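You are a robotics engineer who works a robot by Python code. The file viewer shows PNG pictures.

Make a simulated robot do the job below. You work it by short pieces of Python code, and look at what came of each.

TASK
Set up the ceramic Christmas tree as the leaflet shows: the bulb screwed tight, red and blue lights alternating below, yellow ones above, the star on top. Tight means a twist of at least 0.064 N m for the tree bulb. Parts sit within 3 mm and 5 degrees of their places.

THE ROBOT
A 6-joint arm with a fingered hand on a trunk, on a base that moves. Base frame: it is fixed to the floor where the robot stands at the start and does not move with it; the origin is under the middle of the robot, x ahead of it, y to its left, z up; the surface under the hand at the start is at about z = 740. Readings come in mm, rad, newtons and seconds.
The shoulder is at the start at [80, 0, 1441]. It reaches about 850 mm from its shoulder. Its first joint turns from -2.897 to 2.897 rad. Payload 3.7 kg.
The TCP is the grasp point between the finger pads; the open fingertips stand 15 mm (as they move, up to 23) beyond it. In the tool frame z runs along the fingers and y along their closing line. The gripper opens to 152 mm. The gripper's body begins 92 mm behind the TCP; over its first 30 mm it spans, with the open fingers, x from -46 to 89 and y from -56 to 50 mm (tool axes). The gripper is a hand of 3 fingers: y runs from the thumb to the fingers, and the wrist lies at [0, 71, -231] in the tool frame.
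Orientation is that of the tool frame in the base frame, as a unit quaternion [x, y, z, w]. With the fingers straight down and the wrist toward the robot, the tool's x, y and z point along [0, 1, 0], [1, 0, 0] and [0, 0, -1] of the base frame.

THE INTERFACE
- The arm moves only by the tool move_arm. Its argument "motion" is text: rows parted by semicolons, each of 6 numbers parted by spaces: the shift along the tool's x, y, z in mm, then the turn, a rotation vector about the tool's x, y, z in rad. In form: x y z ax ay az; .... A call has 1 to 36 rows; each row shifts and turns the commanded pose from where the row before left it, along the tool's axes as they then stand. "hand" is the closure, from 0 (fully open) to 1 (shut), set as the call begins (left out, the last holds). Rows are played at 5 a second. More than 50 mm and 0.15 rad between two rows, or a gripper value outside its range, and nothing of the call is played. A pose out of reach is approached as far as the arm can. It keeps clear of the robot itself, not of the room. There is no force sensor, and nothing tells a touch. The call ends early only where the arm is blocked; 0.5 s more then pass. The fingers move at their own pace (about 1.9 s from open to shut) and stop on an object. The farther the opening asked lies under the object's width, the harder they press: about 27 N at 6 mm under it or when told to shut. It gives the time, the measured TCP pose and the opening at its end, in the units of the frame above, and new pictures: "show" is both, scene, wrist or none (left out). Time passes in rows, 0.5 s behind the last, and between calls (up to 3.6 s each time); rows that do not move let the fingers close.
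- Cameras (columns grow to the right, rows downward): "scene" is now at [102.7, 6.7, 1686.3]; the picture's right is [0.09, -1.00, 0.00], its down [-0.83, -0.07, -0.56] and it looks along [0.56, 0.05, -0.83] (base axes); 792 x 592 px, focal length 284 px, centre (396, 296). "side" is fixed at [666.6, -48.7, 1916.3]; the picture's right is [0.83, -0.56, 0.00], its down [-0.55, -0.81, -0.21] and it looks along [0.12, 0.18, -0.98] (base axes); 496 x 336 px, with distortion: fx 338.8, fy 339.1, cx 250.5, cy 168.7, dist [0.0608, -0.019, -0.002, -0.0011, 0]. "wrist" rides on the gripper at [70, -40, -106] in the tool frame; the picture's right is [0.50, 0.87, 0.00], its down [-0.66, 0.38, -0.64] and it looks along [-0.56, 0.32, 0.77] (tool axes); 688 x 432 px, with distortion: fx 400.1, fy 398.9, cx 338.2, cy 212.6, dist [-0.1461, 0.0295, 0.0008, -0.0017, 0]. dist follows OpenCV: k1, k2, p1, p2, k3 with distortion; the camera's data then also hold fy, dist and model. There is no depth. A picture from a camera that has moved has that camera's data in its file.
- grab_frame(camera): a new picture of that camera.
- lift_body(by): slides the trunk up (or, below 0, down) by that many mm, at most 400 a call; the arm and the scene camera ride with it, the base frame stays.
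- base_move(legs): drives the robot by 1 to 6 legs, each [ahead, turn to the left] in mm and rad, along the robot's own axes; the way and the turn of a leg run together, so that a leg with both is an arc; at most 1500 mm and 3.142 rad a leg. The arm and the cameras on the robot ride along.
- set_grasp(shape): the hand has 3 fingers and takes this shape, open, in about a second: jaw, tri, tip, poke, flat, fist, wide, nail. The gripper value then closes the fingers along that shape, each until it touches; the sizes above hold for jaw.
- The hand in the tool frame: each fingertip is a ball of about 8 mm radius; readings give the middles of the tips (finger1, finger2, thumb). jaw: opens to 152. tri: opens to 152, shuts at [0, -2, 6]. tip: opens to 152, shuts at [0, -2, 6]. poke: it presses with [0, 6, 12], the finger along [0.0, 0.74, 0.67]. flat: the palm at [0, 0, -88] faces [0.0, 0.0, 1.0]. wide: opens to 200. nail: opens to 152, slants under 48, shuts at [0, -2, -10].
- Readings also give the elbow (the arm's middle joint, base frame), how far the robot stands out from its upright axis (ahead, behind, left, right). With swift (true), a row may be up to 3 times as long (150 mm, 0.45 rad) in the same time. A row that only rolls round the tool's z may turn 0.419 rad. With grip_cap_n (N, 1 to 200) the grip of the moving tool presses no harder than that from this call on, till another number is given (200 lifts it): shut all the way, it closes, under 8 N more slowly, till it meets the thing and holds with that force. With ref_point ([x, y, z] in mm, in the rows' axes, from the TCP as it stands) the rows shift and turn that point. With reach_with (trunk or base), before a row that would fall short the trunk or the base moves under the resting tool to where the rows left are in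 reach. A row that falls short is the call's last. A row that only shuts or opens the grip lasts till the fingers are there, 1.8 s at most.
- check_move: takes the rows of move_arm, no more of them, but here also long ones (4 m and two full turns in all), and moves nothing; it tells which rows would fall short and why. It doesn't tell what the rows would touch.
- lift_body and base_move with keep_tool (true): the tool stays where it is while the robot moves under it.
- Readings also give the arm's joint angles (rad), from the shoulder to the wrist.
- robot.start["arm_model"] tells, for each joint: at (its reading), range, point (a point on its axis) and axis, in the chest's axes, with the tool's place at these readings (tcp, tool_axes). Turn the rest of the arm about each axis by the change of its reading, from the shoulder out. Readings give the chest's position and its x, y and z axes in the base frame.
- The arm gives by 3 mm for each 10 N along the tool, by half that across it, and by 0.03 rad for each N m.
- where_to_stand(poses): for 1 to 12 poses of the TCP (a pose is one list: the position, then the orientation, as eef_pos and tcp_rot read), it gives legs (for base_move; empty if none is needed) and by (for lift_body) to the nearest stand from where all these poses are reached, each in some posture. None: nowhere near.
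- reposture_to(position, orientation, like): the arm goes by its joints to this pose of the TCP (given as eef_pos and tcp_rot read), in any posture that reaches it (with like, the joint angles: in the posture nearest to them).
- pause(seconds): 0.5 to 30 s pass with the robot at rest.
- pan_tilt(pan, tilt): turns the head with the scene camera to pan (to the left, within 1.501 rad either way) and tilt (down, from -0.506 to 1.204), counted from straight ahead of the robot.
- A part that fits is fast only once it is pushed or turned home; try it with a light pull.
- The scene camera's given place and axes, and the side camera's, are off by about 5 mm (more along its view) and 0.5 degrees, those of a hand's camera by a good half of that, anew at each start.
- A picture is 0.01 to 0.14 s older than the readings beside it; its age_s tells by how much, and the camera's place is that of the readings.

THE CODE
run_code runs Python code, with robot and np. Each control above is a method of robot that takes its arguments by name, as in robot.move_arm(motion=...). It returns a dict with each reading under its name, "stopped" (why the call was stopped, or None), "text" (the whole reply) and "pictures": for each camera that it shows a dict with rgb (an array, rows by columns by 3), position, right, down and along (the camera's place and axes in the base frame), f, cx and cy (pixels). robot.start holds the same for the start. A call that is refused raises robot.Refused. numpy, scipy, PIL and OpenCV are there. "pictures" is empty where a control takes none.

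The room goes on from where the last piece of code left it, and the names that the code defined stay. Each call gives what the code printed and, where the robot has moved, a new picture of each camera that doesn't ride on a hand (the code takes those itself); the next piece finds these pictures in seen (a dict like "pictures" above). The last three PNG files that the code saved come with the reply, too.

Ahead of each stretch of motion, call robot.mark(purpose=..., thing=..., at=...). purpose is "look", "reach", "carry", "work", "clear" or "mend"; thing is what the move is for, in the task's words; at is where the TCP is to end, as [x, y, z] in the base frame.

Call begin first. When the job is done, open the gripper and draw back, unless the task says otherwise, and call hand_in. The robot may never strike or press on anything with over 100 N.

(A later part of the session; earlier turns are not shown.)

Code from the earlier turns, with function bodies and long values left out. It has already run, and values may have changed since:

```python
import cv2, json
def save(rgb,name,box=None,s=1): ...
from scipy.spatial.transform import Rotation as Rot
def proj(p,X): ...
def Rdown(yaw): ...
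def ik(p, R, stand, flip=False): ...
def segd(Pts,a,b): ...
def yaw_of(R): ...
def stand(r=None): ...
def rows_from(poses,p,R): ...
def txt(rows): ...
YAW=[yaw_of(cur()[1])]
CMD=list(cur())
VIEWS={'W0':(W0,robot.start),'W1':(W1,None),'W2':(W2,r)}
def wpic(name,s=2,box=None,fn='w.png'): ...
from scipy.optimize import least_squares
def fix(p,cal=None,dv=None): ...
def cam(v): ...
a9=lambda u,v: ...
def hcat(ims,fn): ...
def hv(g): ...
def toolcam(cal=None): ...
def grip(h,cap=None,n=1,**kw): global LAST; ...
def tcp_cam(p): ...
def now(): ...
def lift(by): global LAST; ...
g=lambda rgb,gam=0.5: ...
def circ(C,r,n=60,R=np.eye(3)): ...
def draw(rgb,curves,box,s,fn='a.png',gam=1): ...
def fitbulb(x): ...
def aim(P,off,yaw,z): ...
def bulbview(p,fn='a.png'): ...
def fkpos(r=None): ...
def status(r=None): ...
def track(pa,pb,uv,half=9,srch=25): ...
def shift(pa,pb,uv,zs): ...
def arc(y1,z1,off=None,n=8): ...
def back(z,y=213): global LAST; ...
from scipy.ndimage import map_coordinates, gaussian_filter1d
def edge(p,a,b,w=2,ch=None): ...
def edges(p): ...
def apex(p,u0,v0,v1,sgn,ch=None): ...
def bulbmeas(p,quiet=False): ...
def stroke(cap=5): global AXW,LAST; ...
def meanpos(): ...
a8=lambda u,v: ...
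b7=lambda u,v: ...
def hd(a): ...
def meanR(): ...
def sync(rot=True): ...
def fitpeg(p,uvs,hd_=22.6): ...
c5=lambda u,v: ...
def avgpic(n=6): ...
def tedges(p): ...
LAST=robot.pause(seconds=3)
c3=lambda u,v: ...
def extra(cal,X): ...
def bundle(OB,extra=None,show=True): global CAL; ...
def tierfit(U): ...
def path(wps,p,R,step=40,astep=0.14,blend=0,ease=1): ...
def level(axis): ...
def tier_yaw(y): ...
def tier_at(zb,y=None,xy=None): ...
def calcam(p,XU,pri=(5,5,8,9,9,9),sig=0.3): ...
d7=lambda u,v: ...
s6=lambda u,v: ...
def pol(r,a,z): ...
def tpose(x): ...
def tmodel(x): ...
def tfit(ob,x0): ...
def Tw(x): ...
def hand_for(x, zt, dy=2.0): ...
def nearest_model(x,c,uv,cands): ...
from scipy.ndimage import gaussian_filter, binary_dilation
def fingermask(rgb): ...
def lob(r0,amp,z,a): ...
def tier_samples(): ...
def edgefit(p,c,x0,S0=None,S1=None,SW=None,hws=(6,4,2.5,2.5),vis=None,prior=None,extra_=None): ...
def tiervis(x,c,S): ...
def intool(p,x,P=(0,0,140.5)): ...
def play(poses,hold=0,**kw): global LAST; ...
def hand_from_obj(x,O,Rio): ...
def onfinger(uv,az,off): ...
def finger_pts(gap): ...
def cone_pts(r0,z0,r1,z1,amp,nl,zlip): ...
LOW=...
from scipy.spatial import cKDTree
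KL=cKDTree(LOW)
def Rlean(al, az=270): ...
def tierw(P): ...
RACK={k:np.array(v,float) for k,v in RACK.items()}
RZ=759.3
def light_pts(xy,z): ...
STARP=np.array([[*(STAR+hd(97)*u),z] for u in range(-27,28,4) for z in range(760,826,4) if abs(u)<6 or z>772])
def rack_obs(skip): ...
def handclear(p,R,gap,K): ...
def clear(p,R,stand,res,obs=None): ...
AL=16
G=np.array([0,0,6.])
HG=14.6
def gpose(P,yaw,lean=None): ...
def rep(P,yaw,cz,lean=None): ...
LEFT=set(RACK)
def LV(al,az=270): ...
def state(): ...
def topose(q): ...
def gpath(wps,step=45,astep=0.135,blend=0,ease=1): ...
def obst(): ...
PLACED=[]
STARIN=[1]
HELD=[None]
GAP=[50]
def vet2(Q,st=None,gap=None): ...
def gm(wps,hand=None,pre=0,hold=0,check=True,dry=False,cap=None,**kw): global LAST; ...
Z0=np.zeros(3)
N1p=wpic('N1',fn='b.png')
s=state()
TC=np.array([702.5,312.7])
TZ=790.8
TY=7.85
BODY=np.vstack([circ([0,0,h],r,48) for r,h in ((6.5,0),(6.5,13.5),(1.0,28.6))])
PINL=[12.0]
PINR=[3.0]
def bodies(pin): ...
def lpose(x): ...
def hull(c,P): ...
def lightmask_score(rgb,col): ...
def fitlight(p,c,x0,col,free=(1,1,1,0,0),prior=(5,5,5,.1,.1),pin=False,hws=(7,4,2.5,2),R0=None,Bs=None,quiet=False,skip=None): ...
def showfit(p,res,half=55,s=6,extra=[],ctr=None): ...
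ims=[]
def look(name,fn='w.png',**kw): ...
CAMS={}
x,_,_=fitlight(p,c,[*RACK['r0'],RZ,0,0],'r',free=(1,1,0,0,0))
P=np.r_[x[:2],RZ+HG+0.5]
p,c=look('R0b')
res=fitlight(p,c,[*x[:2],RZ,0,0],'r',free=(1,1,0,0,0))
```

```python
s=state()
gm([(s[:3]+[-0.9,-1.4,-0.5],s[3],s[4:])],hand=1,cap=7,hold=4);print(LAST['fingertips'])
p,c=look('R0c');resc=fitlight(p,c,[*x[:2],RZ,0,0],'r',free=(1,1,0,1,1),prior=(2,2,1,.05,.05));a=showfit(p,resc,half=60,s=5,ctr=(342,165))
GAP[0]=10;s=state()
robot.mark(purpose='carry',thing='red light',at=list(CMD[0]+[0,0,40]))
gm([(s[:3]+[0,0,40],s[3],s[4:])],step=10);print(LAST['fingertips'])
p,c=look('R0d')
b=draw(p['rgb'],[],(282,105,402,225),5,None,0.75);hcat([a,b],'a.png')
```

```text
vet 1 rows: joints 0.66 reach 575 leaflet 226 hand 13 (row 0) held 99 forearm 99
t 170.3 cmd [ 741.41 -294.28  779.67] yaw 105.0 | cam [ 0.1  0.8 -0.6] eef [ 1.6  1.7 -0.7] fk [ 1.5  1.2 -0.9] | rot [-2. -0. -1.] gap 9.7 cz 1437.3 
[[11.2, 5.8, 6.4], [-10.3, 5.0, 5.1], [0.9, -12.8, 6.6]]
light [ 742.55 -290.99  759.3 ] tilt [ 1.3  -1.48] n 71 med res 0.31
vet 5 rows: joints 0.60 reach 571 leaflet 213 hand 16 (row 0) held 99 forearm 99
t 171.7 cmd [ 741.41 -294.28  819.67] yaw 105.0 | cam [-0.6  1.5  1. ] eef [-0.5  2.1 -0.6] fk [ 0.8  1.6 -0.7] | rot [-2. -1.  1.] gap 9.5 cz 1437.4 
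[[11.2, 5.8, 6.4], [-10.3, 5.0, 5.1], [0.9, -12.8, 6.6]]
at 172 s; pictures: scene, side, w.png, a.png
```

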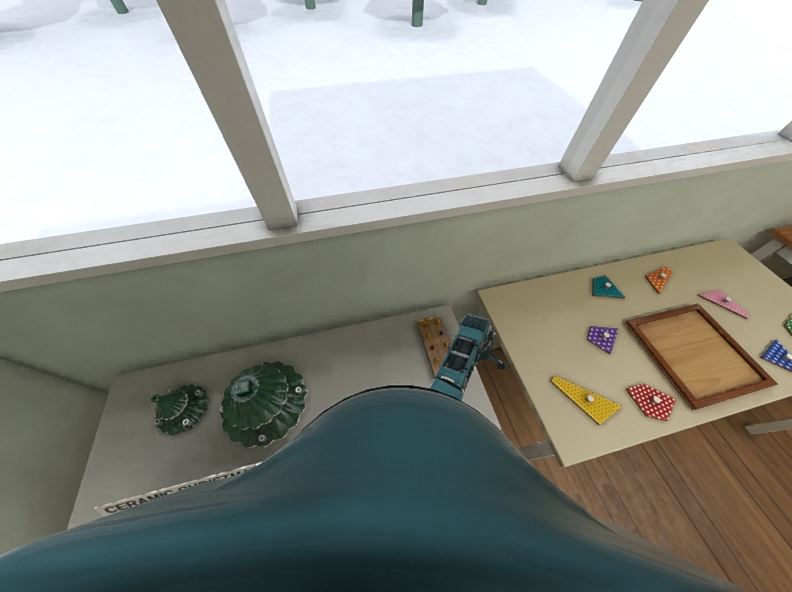

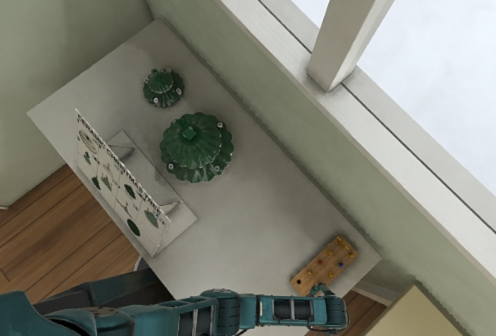

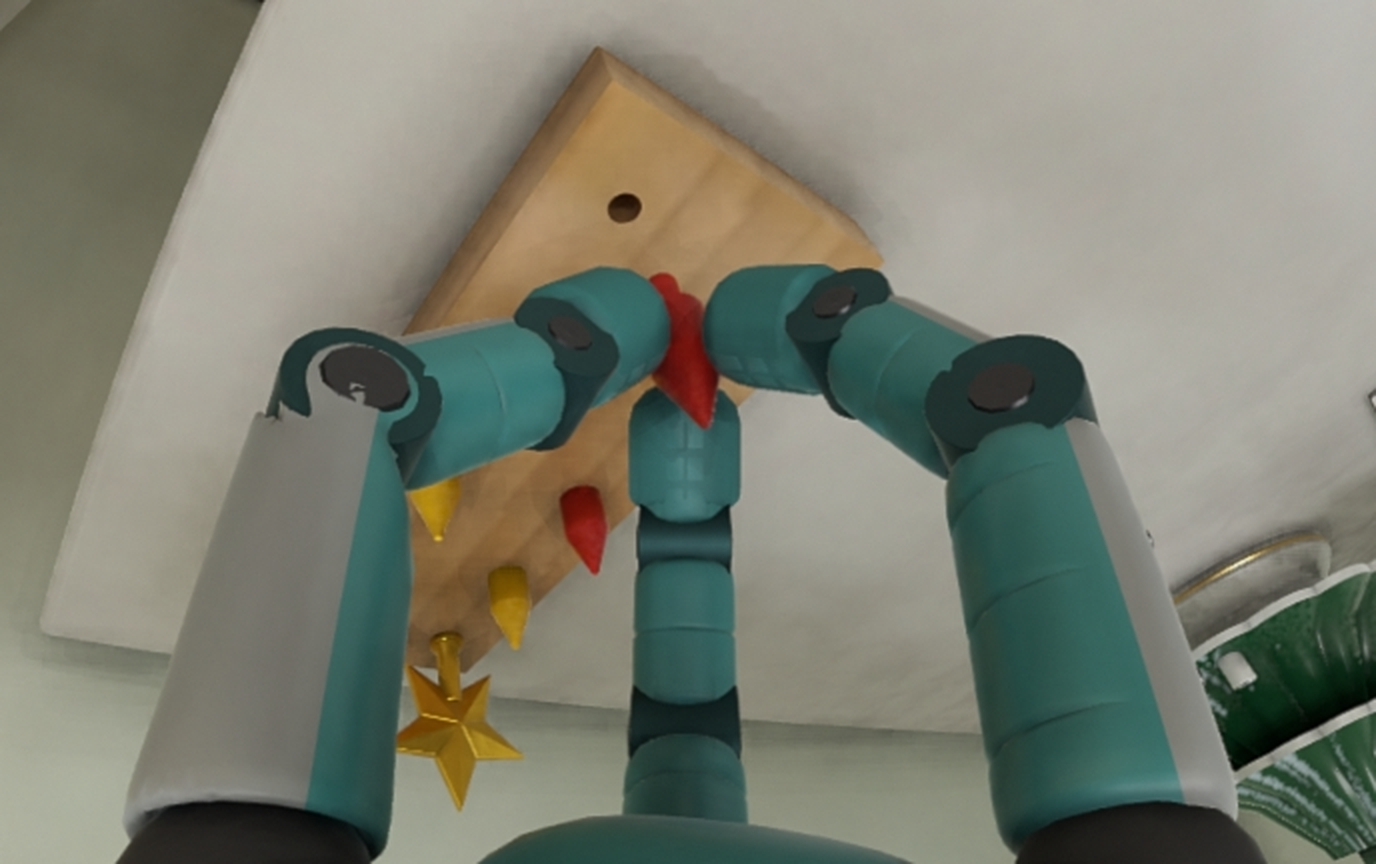

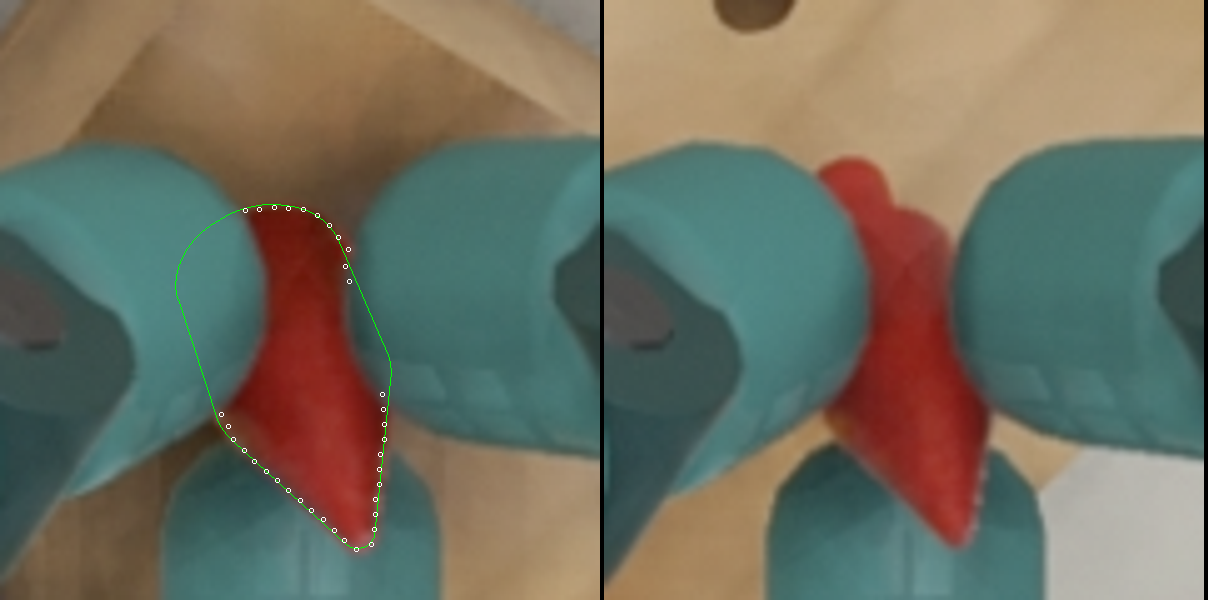

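```python
def isteal(c_): return (c_[2]>c_[0]+8) and (c_[1]>c_[0]+10) and (c_[2]<c_[1]*1.25)
def fitlight(p,c,x0,col,free=(1,1,1,0,0),prior=(5,5,5,.1,.1),pin=False,hws=(7,4,2.5,2),R0=None,Bs=None,quiet=False,skip=None,xp=None):
    Gm=gaussian_filter(lightmask_score(p['rgb'],col),.6);C=gaussian_filter(p['rgb'].astype(float),(.5,.5,0))
    x=np.array(x0,float);xp=x.copy() if xp is None else np.array(xp,float);fr=np.array(free,bool);Bs=Bs or bodies(pin);R0=np.eye(3) if R0 is None else R0
    thr={'r':36,'b':20,'y':42}[col]
    def pts(x,B): R,o=lpose(x);return B@(R@R0).T+o
    for hw in hws:
        Hs=[hull(c,pts(x,B)) for B in Bs];E=[]
        for k,Hk in enumerate(Hs):
            cl=np.vstack([Hk,Hk[:1]]);sl=np.r_[0,np.cumsum(np.linalg.norm(np.diff(cl,axis=0),axis=1))];ctr=Hk.mean(0)
            at=lambda s:np.array([np.interp(s%sl[-1],sl,cl[:,0]),np.interp(s%sl[-1],sl,cl[:,1])])
            for s in np.arange(0,sl[-1],1.2):
                a=at(s);tn=at(s+1)-at(s-1);tn/=np.linalg.norm(tn);n=np.array([tn[1],-tn[0]]);n*=np.sign(n@(a-ctr))
                if any(cv2.pointPolygonTest(Hj.astype(np.float32),(float(a[0]),float(a[1])),True)>-1.5 for j,Hj in enumerate(Hs) if j!=k): continue
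                if skip is not None and skip(a): continue
                t=np.arange(-hw,hw+.01,.1);pr=map_coordinates(Gm,(a+t[:,None]*n)[:,::-1].T,order=1,mode='nearest');gr=-np.gradient(gaussian_filter1d(pr,4))*10;j=gr.argmax()
                if not(0<j<len(t)-1 and gr[j]>3 and map_coordinates(Gm,(a+(t[j]-1.5)*n)[::-1,None],order=1)[0]>thr): continue
                t2=t[j]+np.arange(-2,2.51,.1);cc=np.array([map_coordinates(C[...,m],(a+t2[:,None]*n)[:,::-1].T,order=1,mode='nearest') for m in range(3)]).T
                d=cc[-1]-cc[0];v=(cc-cc[0])@d/(d@d);jj=np.argmax(v>=.5);q=a+t2[jj]*n
                if isteal(cc[-1]) and q[1]<196: continue
                E.append((k,q,n))
        ks=np.array([e[0] for e in E]);Q=np.array([e[1] for e in E]);Nn=np.array([e[2] for e in E])
        def f(v):
            y=x.copy();y[fr]=v;r=np.zeros(len(Q))
            for k,B in enumerate(Bs):
                m=ks==k
                if m.any(): r[m]=(proj(c,pts(y,B))@Nn[m].T).max(0)-(Q[m]*Nn[m]).sum(1)
            return np.r_[r/.7,((y-xp)/prior)[fr]]
        s=least_squares(f,x[fr],loss='soft_l1',x_scale=np.array([1,1,1,.03,.03])[fr]);x[fr]=s.x
    if not quiet: print('light',x[:3],'tilt',np.degrees(x[3:]),'n',len(Q),'mean res %.2f med %.2f'%(np.mean(s.fun[:len(Q)])*.7,np.median(np.abs(s.fun[:len(Q)]))*.7))
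    return x,Q,[hull(c,pts(x,B)) for B in Bs]
for v,k in (('W4','b1'),('W4','y2')): fitlight(VIEWS[v][0],cam(v),[*RACK[k],RZ,0,0],k[0],prior=(5,5,5,1,1))
for v,k in (('R0a','r0'),('R0b','r0'),('R0b','b1'),('R0b','y2')): fitlight(VIEWS[v][0],CAMS[v][0],[*RACK[k],RZ,0,0],k[0],prior=(5,5,5,1,1))
rc=fitlight(VIEWS['R0c'][0],CAMS['R0c'][0],[741.9,-291.3,RZ,0,0],'r',free=(1,1,0,1,1),prior=(1,1,1,.03,.03))
d=CAMS['R0d'][1]-CAMS['R0c'][1];ims=[showfit(VIEWS['R0c'][0],rc,half=50,s=6,ctr=(342,170))]
for PINL[0] in (10,12,14,16):
    x0=rc[0]+np.r_[d,0,0];rd=fitlight(VIEWS['R0d'][0],CAMS['R0d'][0],x0,'r',free=(1,1,1,1,1),prior=(.7,.7,.5,.05,.05),pin=True);print(PINL[0],rd[0]-x0)
    if PINL[0]==12: ims.append(showfit(VIEWS['R0d'][0],rd,half=50,s=6,ctr=(342,170)))
hcat(ims,'a.png')
```

```text
light [ 786.89 -285.72  759.51] tilt [0. 0.] n 124 mean res -0.03 med 0.28
light [ 832.27 -280.08  759.86] tilt [0. 0.] n 139 mean res -0.04 med 0.31
light [ 742.2  -290.68  757.85] tilt [0. 0.] n 109 mean res -0.01 med 0.20
light [ 742.73 -289.72  757.13] tilt [0. 0.] n 132 mean res 0.03 med 0.30
light [ 789.26 -283.9   756.92] tilt [0. 0.] n 134 mean res -0.00 med 0.20
light [ 833.38 -279.76  758.79] tilt [0. 0.] n 124 mean res -0.04 med 0.23
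light [ 742.41 -290.8   759.3 ] tilt [ 1.28 -0.87] n 80 mean res 0.03 med 0.19
light [ 740.98 -289.91  799.09] tilt [1.73 0.74] n 88 mean res 0.06 med 0.34
10 [-0.27  0.38 -0.8   0.01  0.03]
light [ 741.07 -289.54  799.78] tilt [ 4.38 -0.48] n 85 mean res 0.04 med 0.19
12 [-0.19  0.76 -0.11  0.05  0.01]
light [ 741.1  -289.33  800.49] tilt [ 6.7  -1.64] n 86 mean res 0.00 med 0.32
14 [-0.15  0.97  0.6   0.09 -0.01]
light [ 741.14 -289.24  801.23] tilt [ 8.74 -2.74] n 84 mean res -0.07 med 0.35
16 [-0.11  1.05  1.34  0.13 -0.03]
at 172 s; pictures: a.png
```

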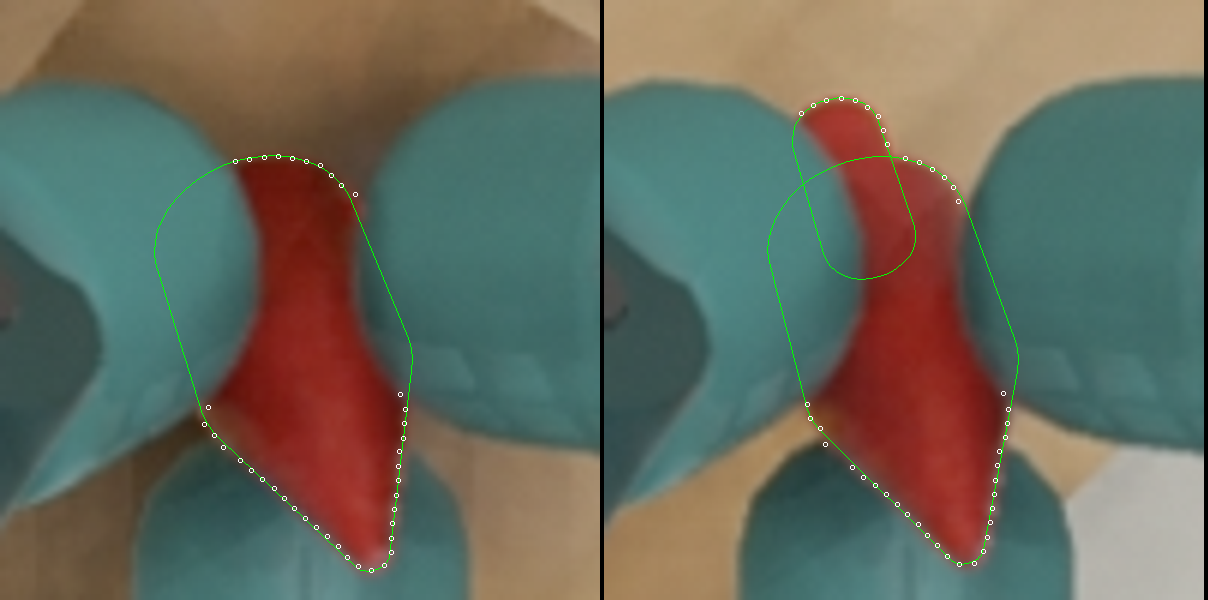

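```python
def bodies(pin): return [BODY]+([np.vstack([circ([0,0,h],r,32) for r,h in ((3,0),(3,-11.1),(2.1,-12))])] if pin else [])
def inhand(name,col,x0,prior=(.7,.7,.5,.05,.05),show=True):
    c,t,R=CAMS[name];res=fitlight(VIEWS[name][0],c,x0,col,free=(1,1,1,1,1),prior=prior,pin=True)
    Rl,o=lpose(res[0]);LH['O']=R.T@(o-t);LH['A']=R.T@Rl[:,2];print('in tool: base',LH['O'],'axis',LH['A'],'pin end',LH['O']-12*LH['A'],'lean %.1f'%np.degrees(np.arccos(-LH['A'][2])))
    HELD[0]=np.array([LH['O']-12*LH['A']]);return res
def xl_pred(name):
    c,t,R=CAMS[name];a=R@LH['A'];ax=np.cross([0,0,1.],a);return np.r_[t+R@LH['O'],ax[:2]/np.linalg.norm(ax)*np.arccos(a[2])]
LH={}
rd=inhand('R0d','r',rc[0]+np.r_[d,0,0])
SOCK={k:tierw(pol(107,a,29)) for k,a in (('far',0),('left',90),('near',180),('right',270))}
def place_q(E,yaw,extra=1.0):
    # state that puts the pin end at E with the light upright (plus a little extra lean toward the thumb)
    a=LH['A'];ax=np.cross(a,[0,0,-1.]);rv=ax/np.linalg.norm(ax)*np.arccos(-a[2])+LV(extra)
    R=Rdown(np.radians(yaw))@Rot.from_rotvec(rv).as_matrix();return np.array(E)+R@(G-(LH['O']-12*a)),yaw,rv
sync();s=state();yS=TY+90
q=place_q(SOCK['right']+[0,0,8],yS);print(q,LV(16))
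robot.mark(purpose='carry',thing='red light',at=list(topose(np.r_[q[0],q[1],q[2]])[0]))
gm([(s[:3]+[0,10,45],s[3],s[4:]),(q[0]+[8,-70,15],yS,q[2]),(q[0]+[0,-3,12],yS,q[2]),q],blend=30,cap=12)
p,c=look('R0e');re=inhand('R0e','r',xl_pred('R0e'),prior=(.3,.3,.3,.02,.02))
def sockview(name,S,res,half=50,s=10,ctr=(335,150)):
    p=VIEWS[name][0];c=CAMS[name][0]
    return showfit(p,res,half=half,s=s,ctr=ctr,extra=[(proj(c,circ(S,r)),(255,255,0)) for r in (3.7,6.6)])
sockview('R0e',SOCK['right'],re).save('a.png')
```

```text
light [ 741.05 -289.64  799.42] tilt [3.17 0.09] n 87 mean res 0.07 med 0.21
in tool: base [-0.5  -2.74 20.16] axis [ 0.01  0.22 -0.98] pin end [-0.64 -5.39 31.87] lean 12.8
(array([716.92, 205.75, 854.21]), 97.85, array([-0.24,  0.01,  0.  ])) [-0.28  0.    0.  ]
vet 13 rows: joints 0.08 reach 528 leaflet 75 hand 3 (row 12) held 8 forearm 99
t 174.8 cmd [717.18 204.35 860.04] yaw 97.8 | cam [-1.5 -2.5  3.1] eef [-1.8 -1.  -0.3] fk [-0.6 -1.5  0.1] | rot [-2.  2.  4.] gap 10.0 cz 1437.4 
light [716.03 204.71 840.76] tilt [-0.52  1.05] n 78 mean res -0.00 med 0.24
in tool: base [-0.72 -2.83 20.1 ] axis [-0.01  0.24 -0.97] pin end [-0.65 -5.73 31.75] lean 14.0
at 175 s; pictures: scene, side, w.png, a.png
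```

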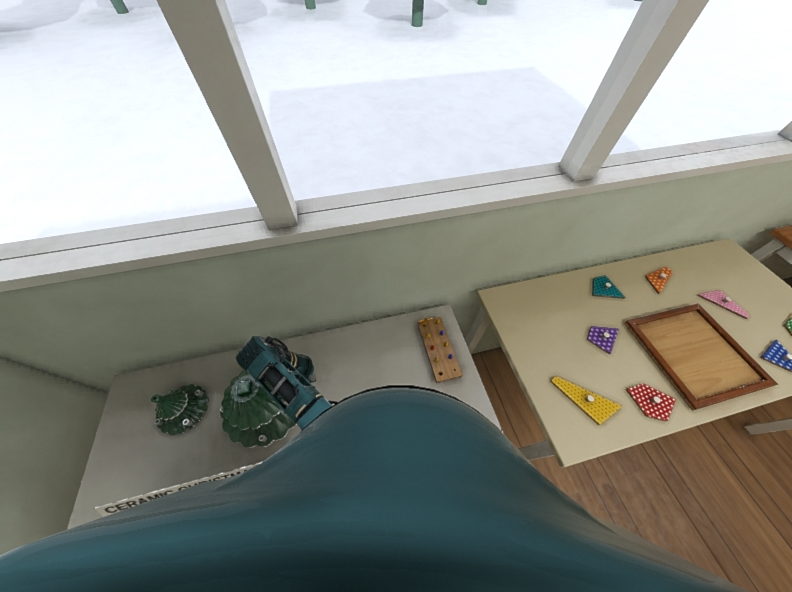

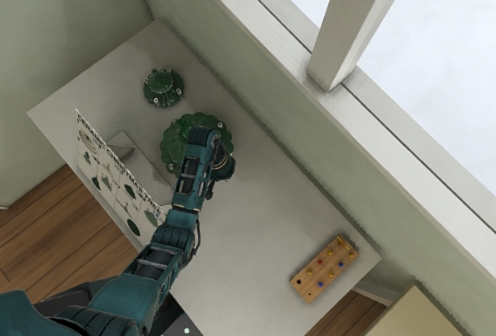

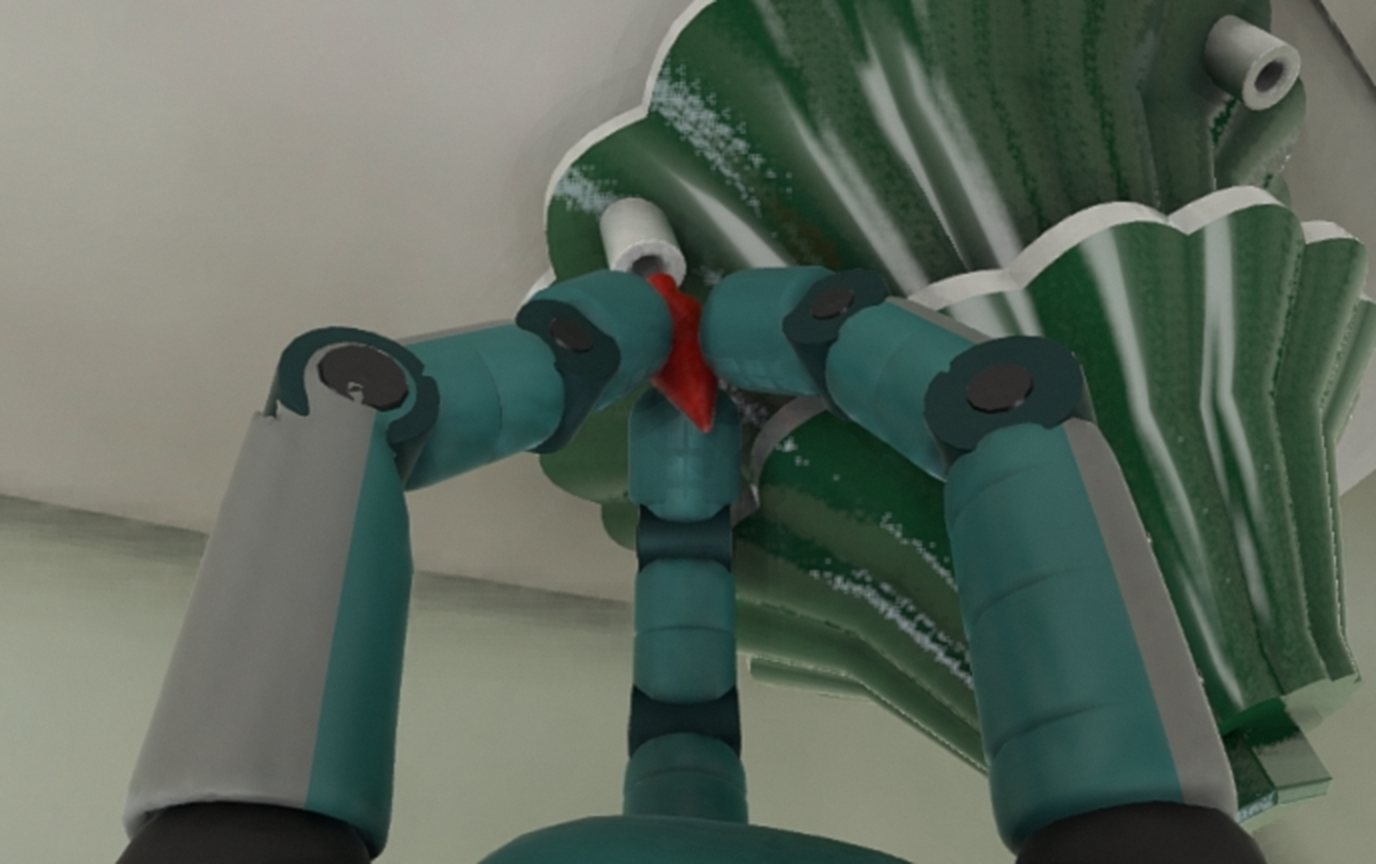

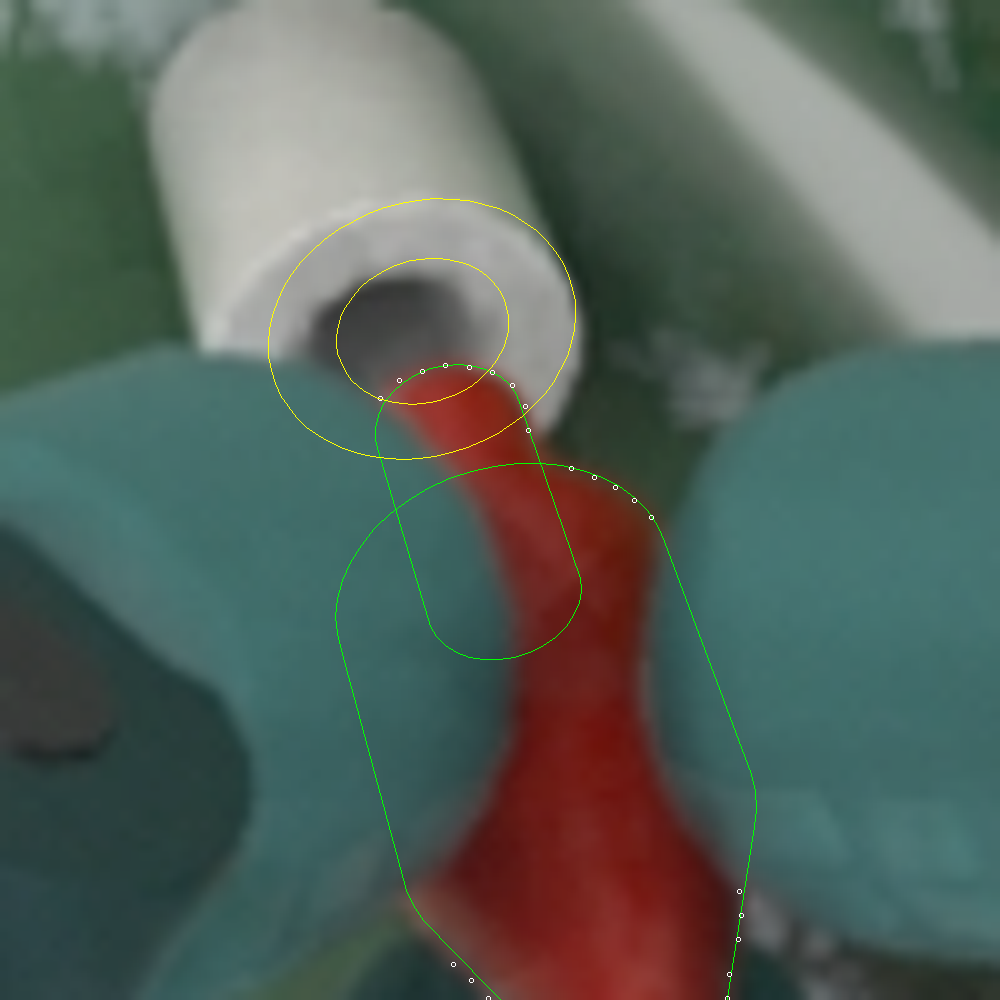

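```python
SR=[8.2,3.6]
def ringfit(p,c,S,hws=(7,4,2.5,2),free_r=False,skipred=True,zfree=False):
    Lm=gaussian_filter(p['rgb'].astype(float).min(2),.6);C=gaussian_filter(p['rgb'].astype(float),(.7,.7,0))
    x=np.r_[S,SR];a=np.linspace(0,2*np.pi,72,endpoint=False);U=np.c_[np.cos(a),np.sin(a),0*a]
    def pts(x):
        o=x[:2]-c['position'][:2];o/=np.linalg.norm(o);rt=np.array([o[1],-o[0],0]);hs=np.arange(1.5,11,1.)
        side=np.array([x[:3]+sg*rt*x[3]-[0,0,h] for sg in (1,-1) for h in hs]);sn=np.array([sg*rt for sg in (1,-1) for h in hs])
        return np.vstack([x[:3]+U*x[3],x[:3]+U*x[4]-[0,0,.9],side]),np.vstack([U,U,sn])
    kind=np.r_[np.zeros(72),np.ones(72),2*np.ones(20)]
    fr=np.array([1,1,zfree,free_r,free_r],bool)
    for hw in hws:
        X,N=pts(x);A=proj(c,X);T=proj(c,X+np.cross(N,[0,0,1.])*.1)-A;T[144:]=proj(c,X[144:]+[0,0,.1])-A[144:];n=T[:,::-1]*[1,-1];n/=np.linalg.norm(n,axis=1)[:,None];n*=np.sign((n*(proj(c,X+N*.1)-A)).sum(1))[:,None]
        Q=A.copy();W=np.zeros(len(A));t=np.arange(-hw,hw+.01,.1)
        for i in range(len(A)):
            if not(3<A[i,0]<684 and 3<A[i,1]<428): continue
            pr=map_coordinates(Lm,(A[i]+t[:,None]*n[i])[:,::-1].T,order=1,mode='nearest');gr=np.gradient(gaussian_filter1d(pr,4))*10*(1 if kind[i]==1 else -1);j=gr.argmax()
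            if not(0<j<len(t)-1) or gr[j]<(6 if kind[i]==1 else 3): continue
            q=A[i]+t[j]*n[i];cs=[C[int(round(min(max(v,0),431))),int(round(min(max(u,0),687)))] for u,v in (q+2*n[i],q-2*n[i])]
            bad=lambda k:isteal(k) or k[0]>k[1]*1.25+5 or k[2]>k[1]*1.25+5 or (k[0]>k[2]*1.6 and k[0]>=k[1])
            if bad(cs[0]) or bad(cs[1]): continue
            Q[i]=q;W[i]=min(gr[j]/15,1)
        def f(v):
            y=x.copy();y[fr]=v;return ((proj(c,pts(y)[0])-Q)*n).sum(1)*W/.5
        s=least_squares(f,x[fr],loss='soft_l1');x[fr]=s.x
    print('ring',x,'n',[(W[kind==k]>0).sum() for k in range(3)],'med res %.2f'%(np.median(np.abs(s.fun[W>0]/W[W>0]))*.5))
    return x,Q[W>0]
p=VIEWS['R0e'][0];c=CAMS['R0e'][0]
xa,Qa=ringfit(p,c,SOCK['right']+[0,-1,0],free_r=True);xb,Qb=ringfit(p,c,SOCK['near'],free_r=True)
print('spacing',np.linalg.norm(xa[:2]-xb[:2]),107*2**.5,xa[:3]-SOCK['right'],xb[:3]-SOCK['near'])
def ringim(p,c,x,Q,half=32,s=10,extra=[]):
    m=proj(c,x[:3])[0].round().astype(int)
    return draw(p['rgb'],[(proj(c,circ(x[:3],x[3])),(255,255,0)),(proj(c,circ(x[:3]-[0,0,.9],x[4])),(255,255,0))]+[([q],(255,0,255)) for q in Q]+extra,(m[0]-half,m[1]-half,m[0]+half,m[1]+half),s,None,.8)
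hcat([ringim(p,c,xa,Qa),ringim(p,c,xb,Qb)],'a.png')
```

```text
ring [718.82 206.43 819.8    8.02   3.74] n [np.int64(38), np.int64(39), np.int64(14)] med res 0.30
ring [597.99 297.33 819.8    7.99   3.84] n [np.int64(65), np.int64(72), np.int64(15)] med res 0.19
spacing 151.20483941298906 151.32085117392117 [ 1.7  -0.27  0.  ] [ 1.48 -0.75  0.  ]
at 175 s; pictures: a.png
```

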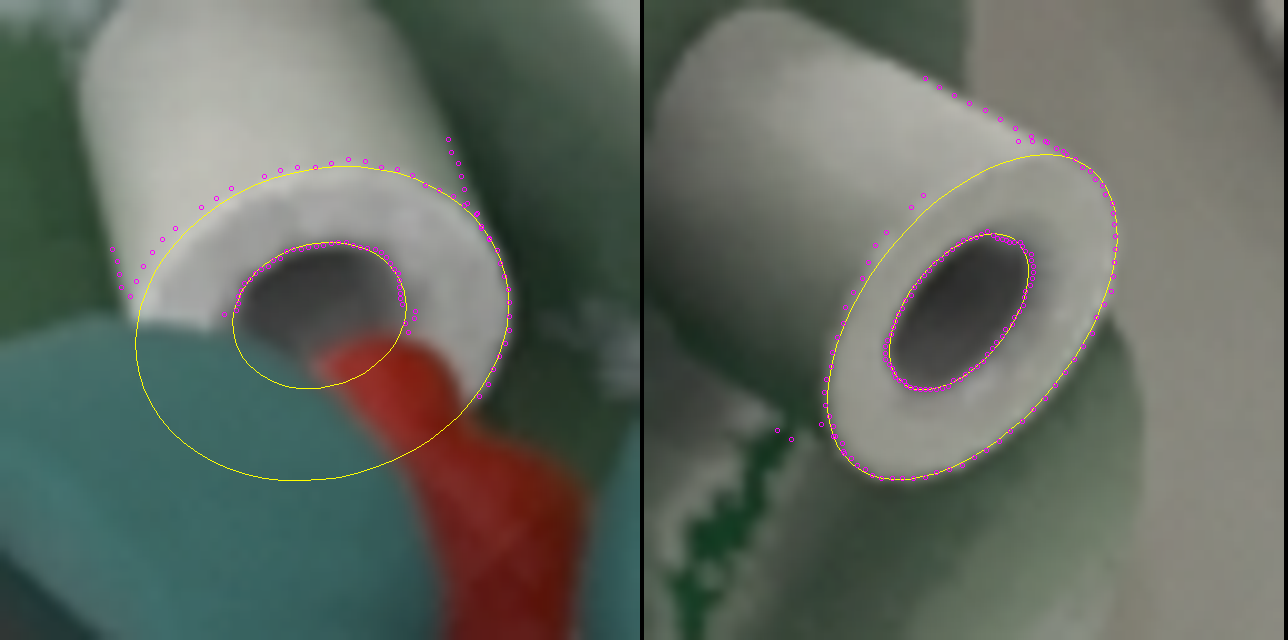

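```python
import inspect
print(state(), LH, GAP, HELD, LEFT, PLACED)
```

```text
[716.92 205.75 854.21  97.85  -0.24   0.01  -0.  ] {'O': array([-0.72, -2.83, 20.1 ]), 'A': array([-0.01,  0.24, -0.97])} [10] [array([[-0.65, -5.73, 31.75]])] {'y4', 'b1', 'y2', 'y1', 'y3', 'b3', 'r2'} []
at 175 s; pictures: none, as the robot has not moved
```

```python
SR=[8.0,3.8]
q=state();tgt=q[:3]+[3.0,1.8,-7.0]
robot.mark(purpose='carry',thing='red light',at=list(topose(np.r_[tgt,q[3:]])[0]))
gm([(tgt,q[3],q[4:])],step=5,check=False)
p,c=look('R0f')
res=inhand('R0f','r',xl_pred('R0f'))
x,Q=ringfit(p,c,np.array([718.8,206.4,819.8]))
Rl,o=lpose(res[0]);print('pin end',o-12*Rl[:,2])
im=showfit(p,res,half=50,s=10,ctr=(335,150),extra=[(proj(c,circ(x[:3],r)),(255,255,0)) for r in (3.8,8)])
im.save('a.png') if hasattr(im,'save') else save(im,'a.png')
```

```text
vet 2 rows: joints 0.14 reach 529 leaflet 75 hand 1 (row 1) held 3 forearm 99
t 175.7 cmd [720.18 206.15 853.04] yaw 97.8 | cam [-3.1 -1.4  1.7] eef [-1.1 -1.   0.6] fk [-1.2 -1.5 -0.2] | rot [-0.  2.  3.] gap 10.0 cz 1437.4 
light [718.7  206.79 833.43] tilt [-0.76  0.76] n 76 mean res 0.03 med 0.23
in tool: base [-0.86 -2.98 20.16] axis [-0.    0.25 -0.97] pin end [-0.84 -5.96 31.78] lean 14.4
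ring [718.43 206.49 819.8    8.     3.8 ] n [np.int64(34), np.int64(33), np.int64(12)] med res 0.41
pin end [718.55 206.63 821.43]
at 176 s; pictures: scene, side, w.png, a.png
```

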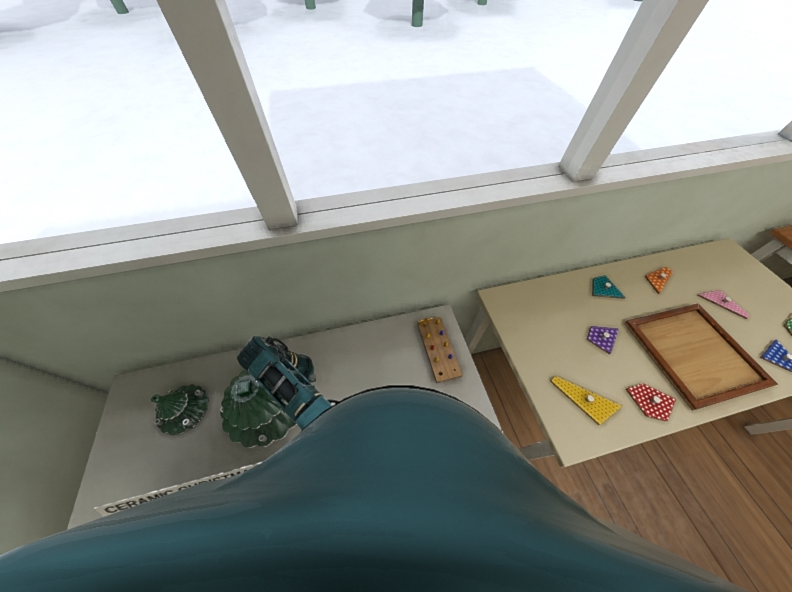

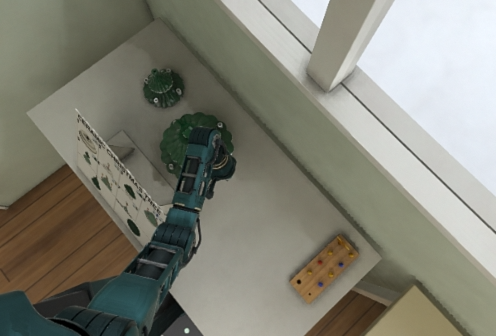

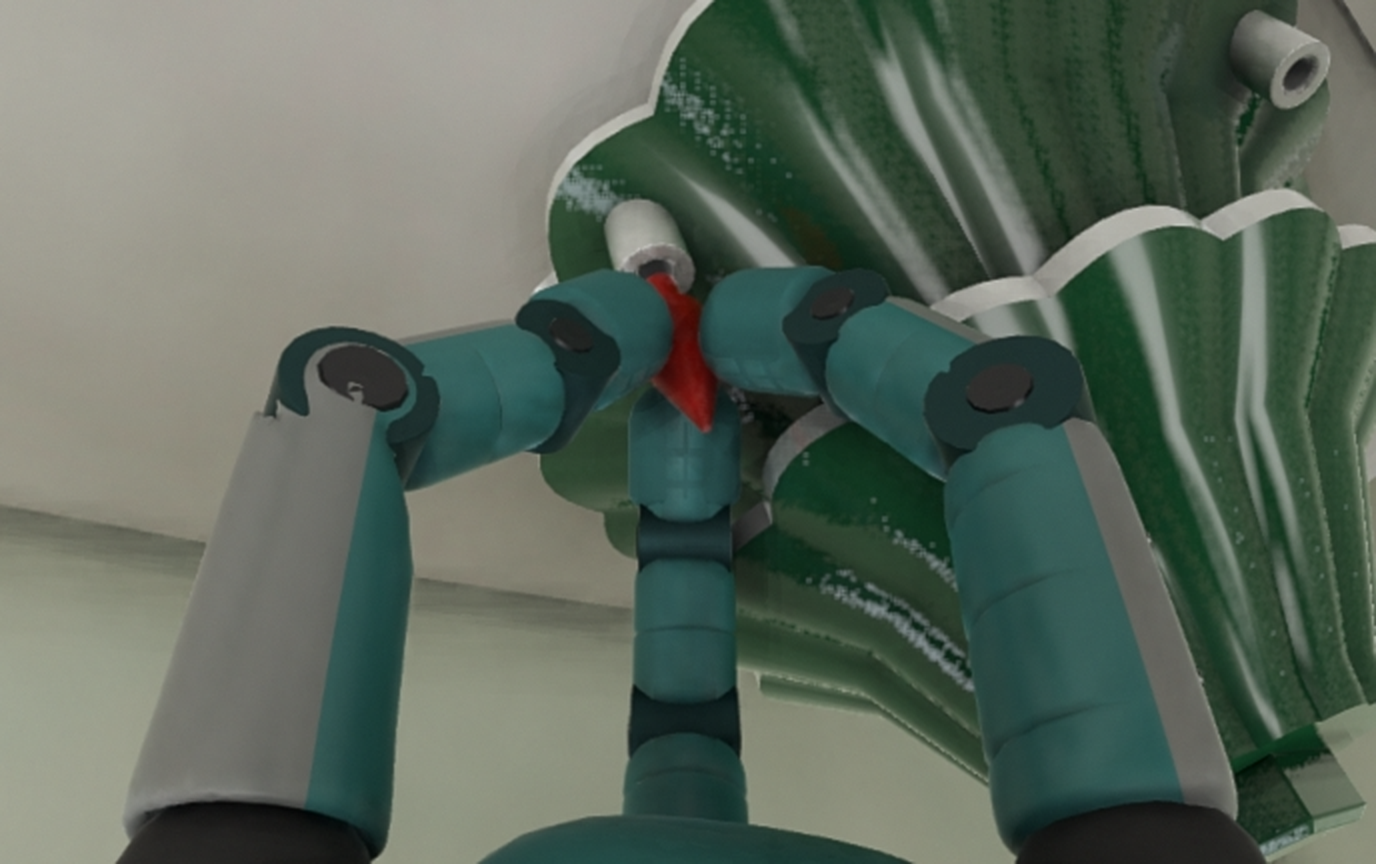

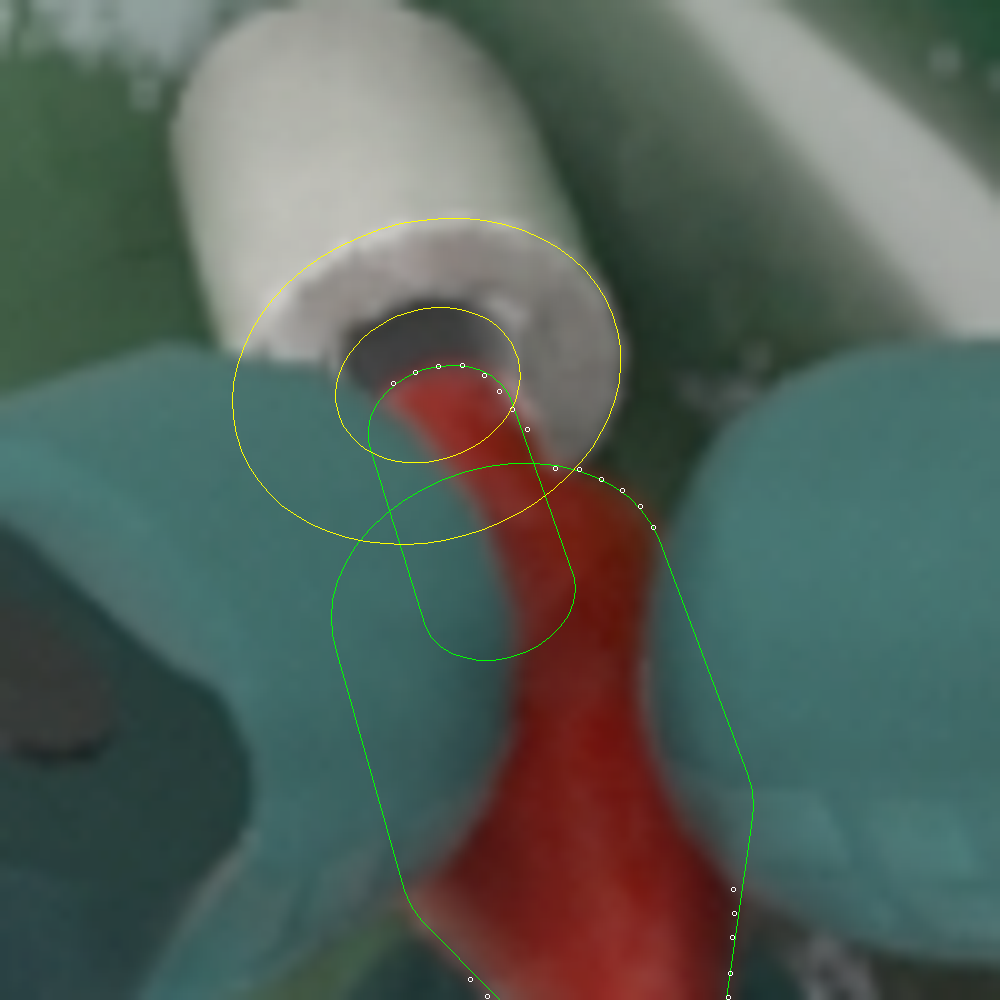

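```python
sync(False);q=state();z0=meanpos()[2];tgt=q[:3]+[-0.1,-0.1,-16.0]
robot.mark(purpose='work',thing='red light',at=list(topose(np.r_[tgt,q[3:]])[0]))
gm([(tgt,q[3],q[4:])],step=3.5,check=False)
print('moved',meanpos()[2]-z0)
p,c=look('R0g')
res=inhand('R0g','r',xl_pred('R0g'))
x,Q=ringfit(p,c,np.array([718.5,206.4,819.8]))
im=showfit(p,res,half=50,s=10,ctr=(335,150),extra=[(proj(c,circ(x[:3],r)),(255,255,0)) for r in (3.8,8)]);im.save('a.png')
```

```text
vet 6 rows: joints 0.16 reach 537 leaflet 72 hand -1 (row 5) held 2 forearm 99
t 177.2 cmd [718.31 204.72 837.73] yaw 97.8 | cam [ 1.3 -0.6  3.2] eef [1.  0.2 1.6] fk [1.7 0.5 1. ] | rot [2. 1. 3.] gap 9.9 cz 1437.5 
moved -14.07282152587402
light [720.82 207.31 818.9 ] tilt [-0.55 -0.64] n 65 mean res 0.17 med 0.27
in tool: base [-1.77 -2.67 20.7 ] axis [ 0.02  0.25 -0.97] pin end [-2.03 -5.68 32.31] lean 14.6
ring [717.78 204.75 819.8    8.     3.8 ] n [np.int64(8), np.int64(8), np.int64(9)] med res 0.56
at 177 s; pictures: scene, side, w.png, a.png
```

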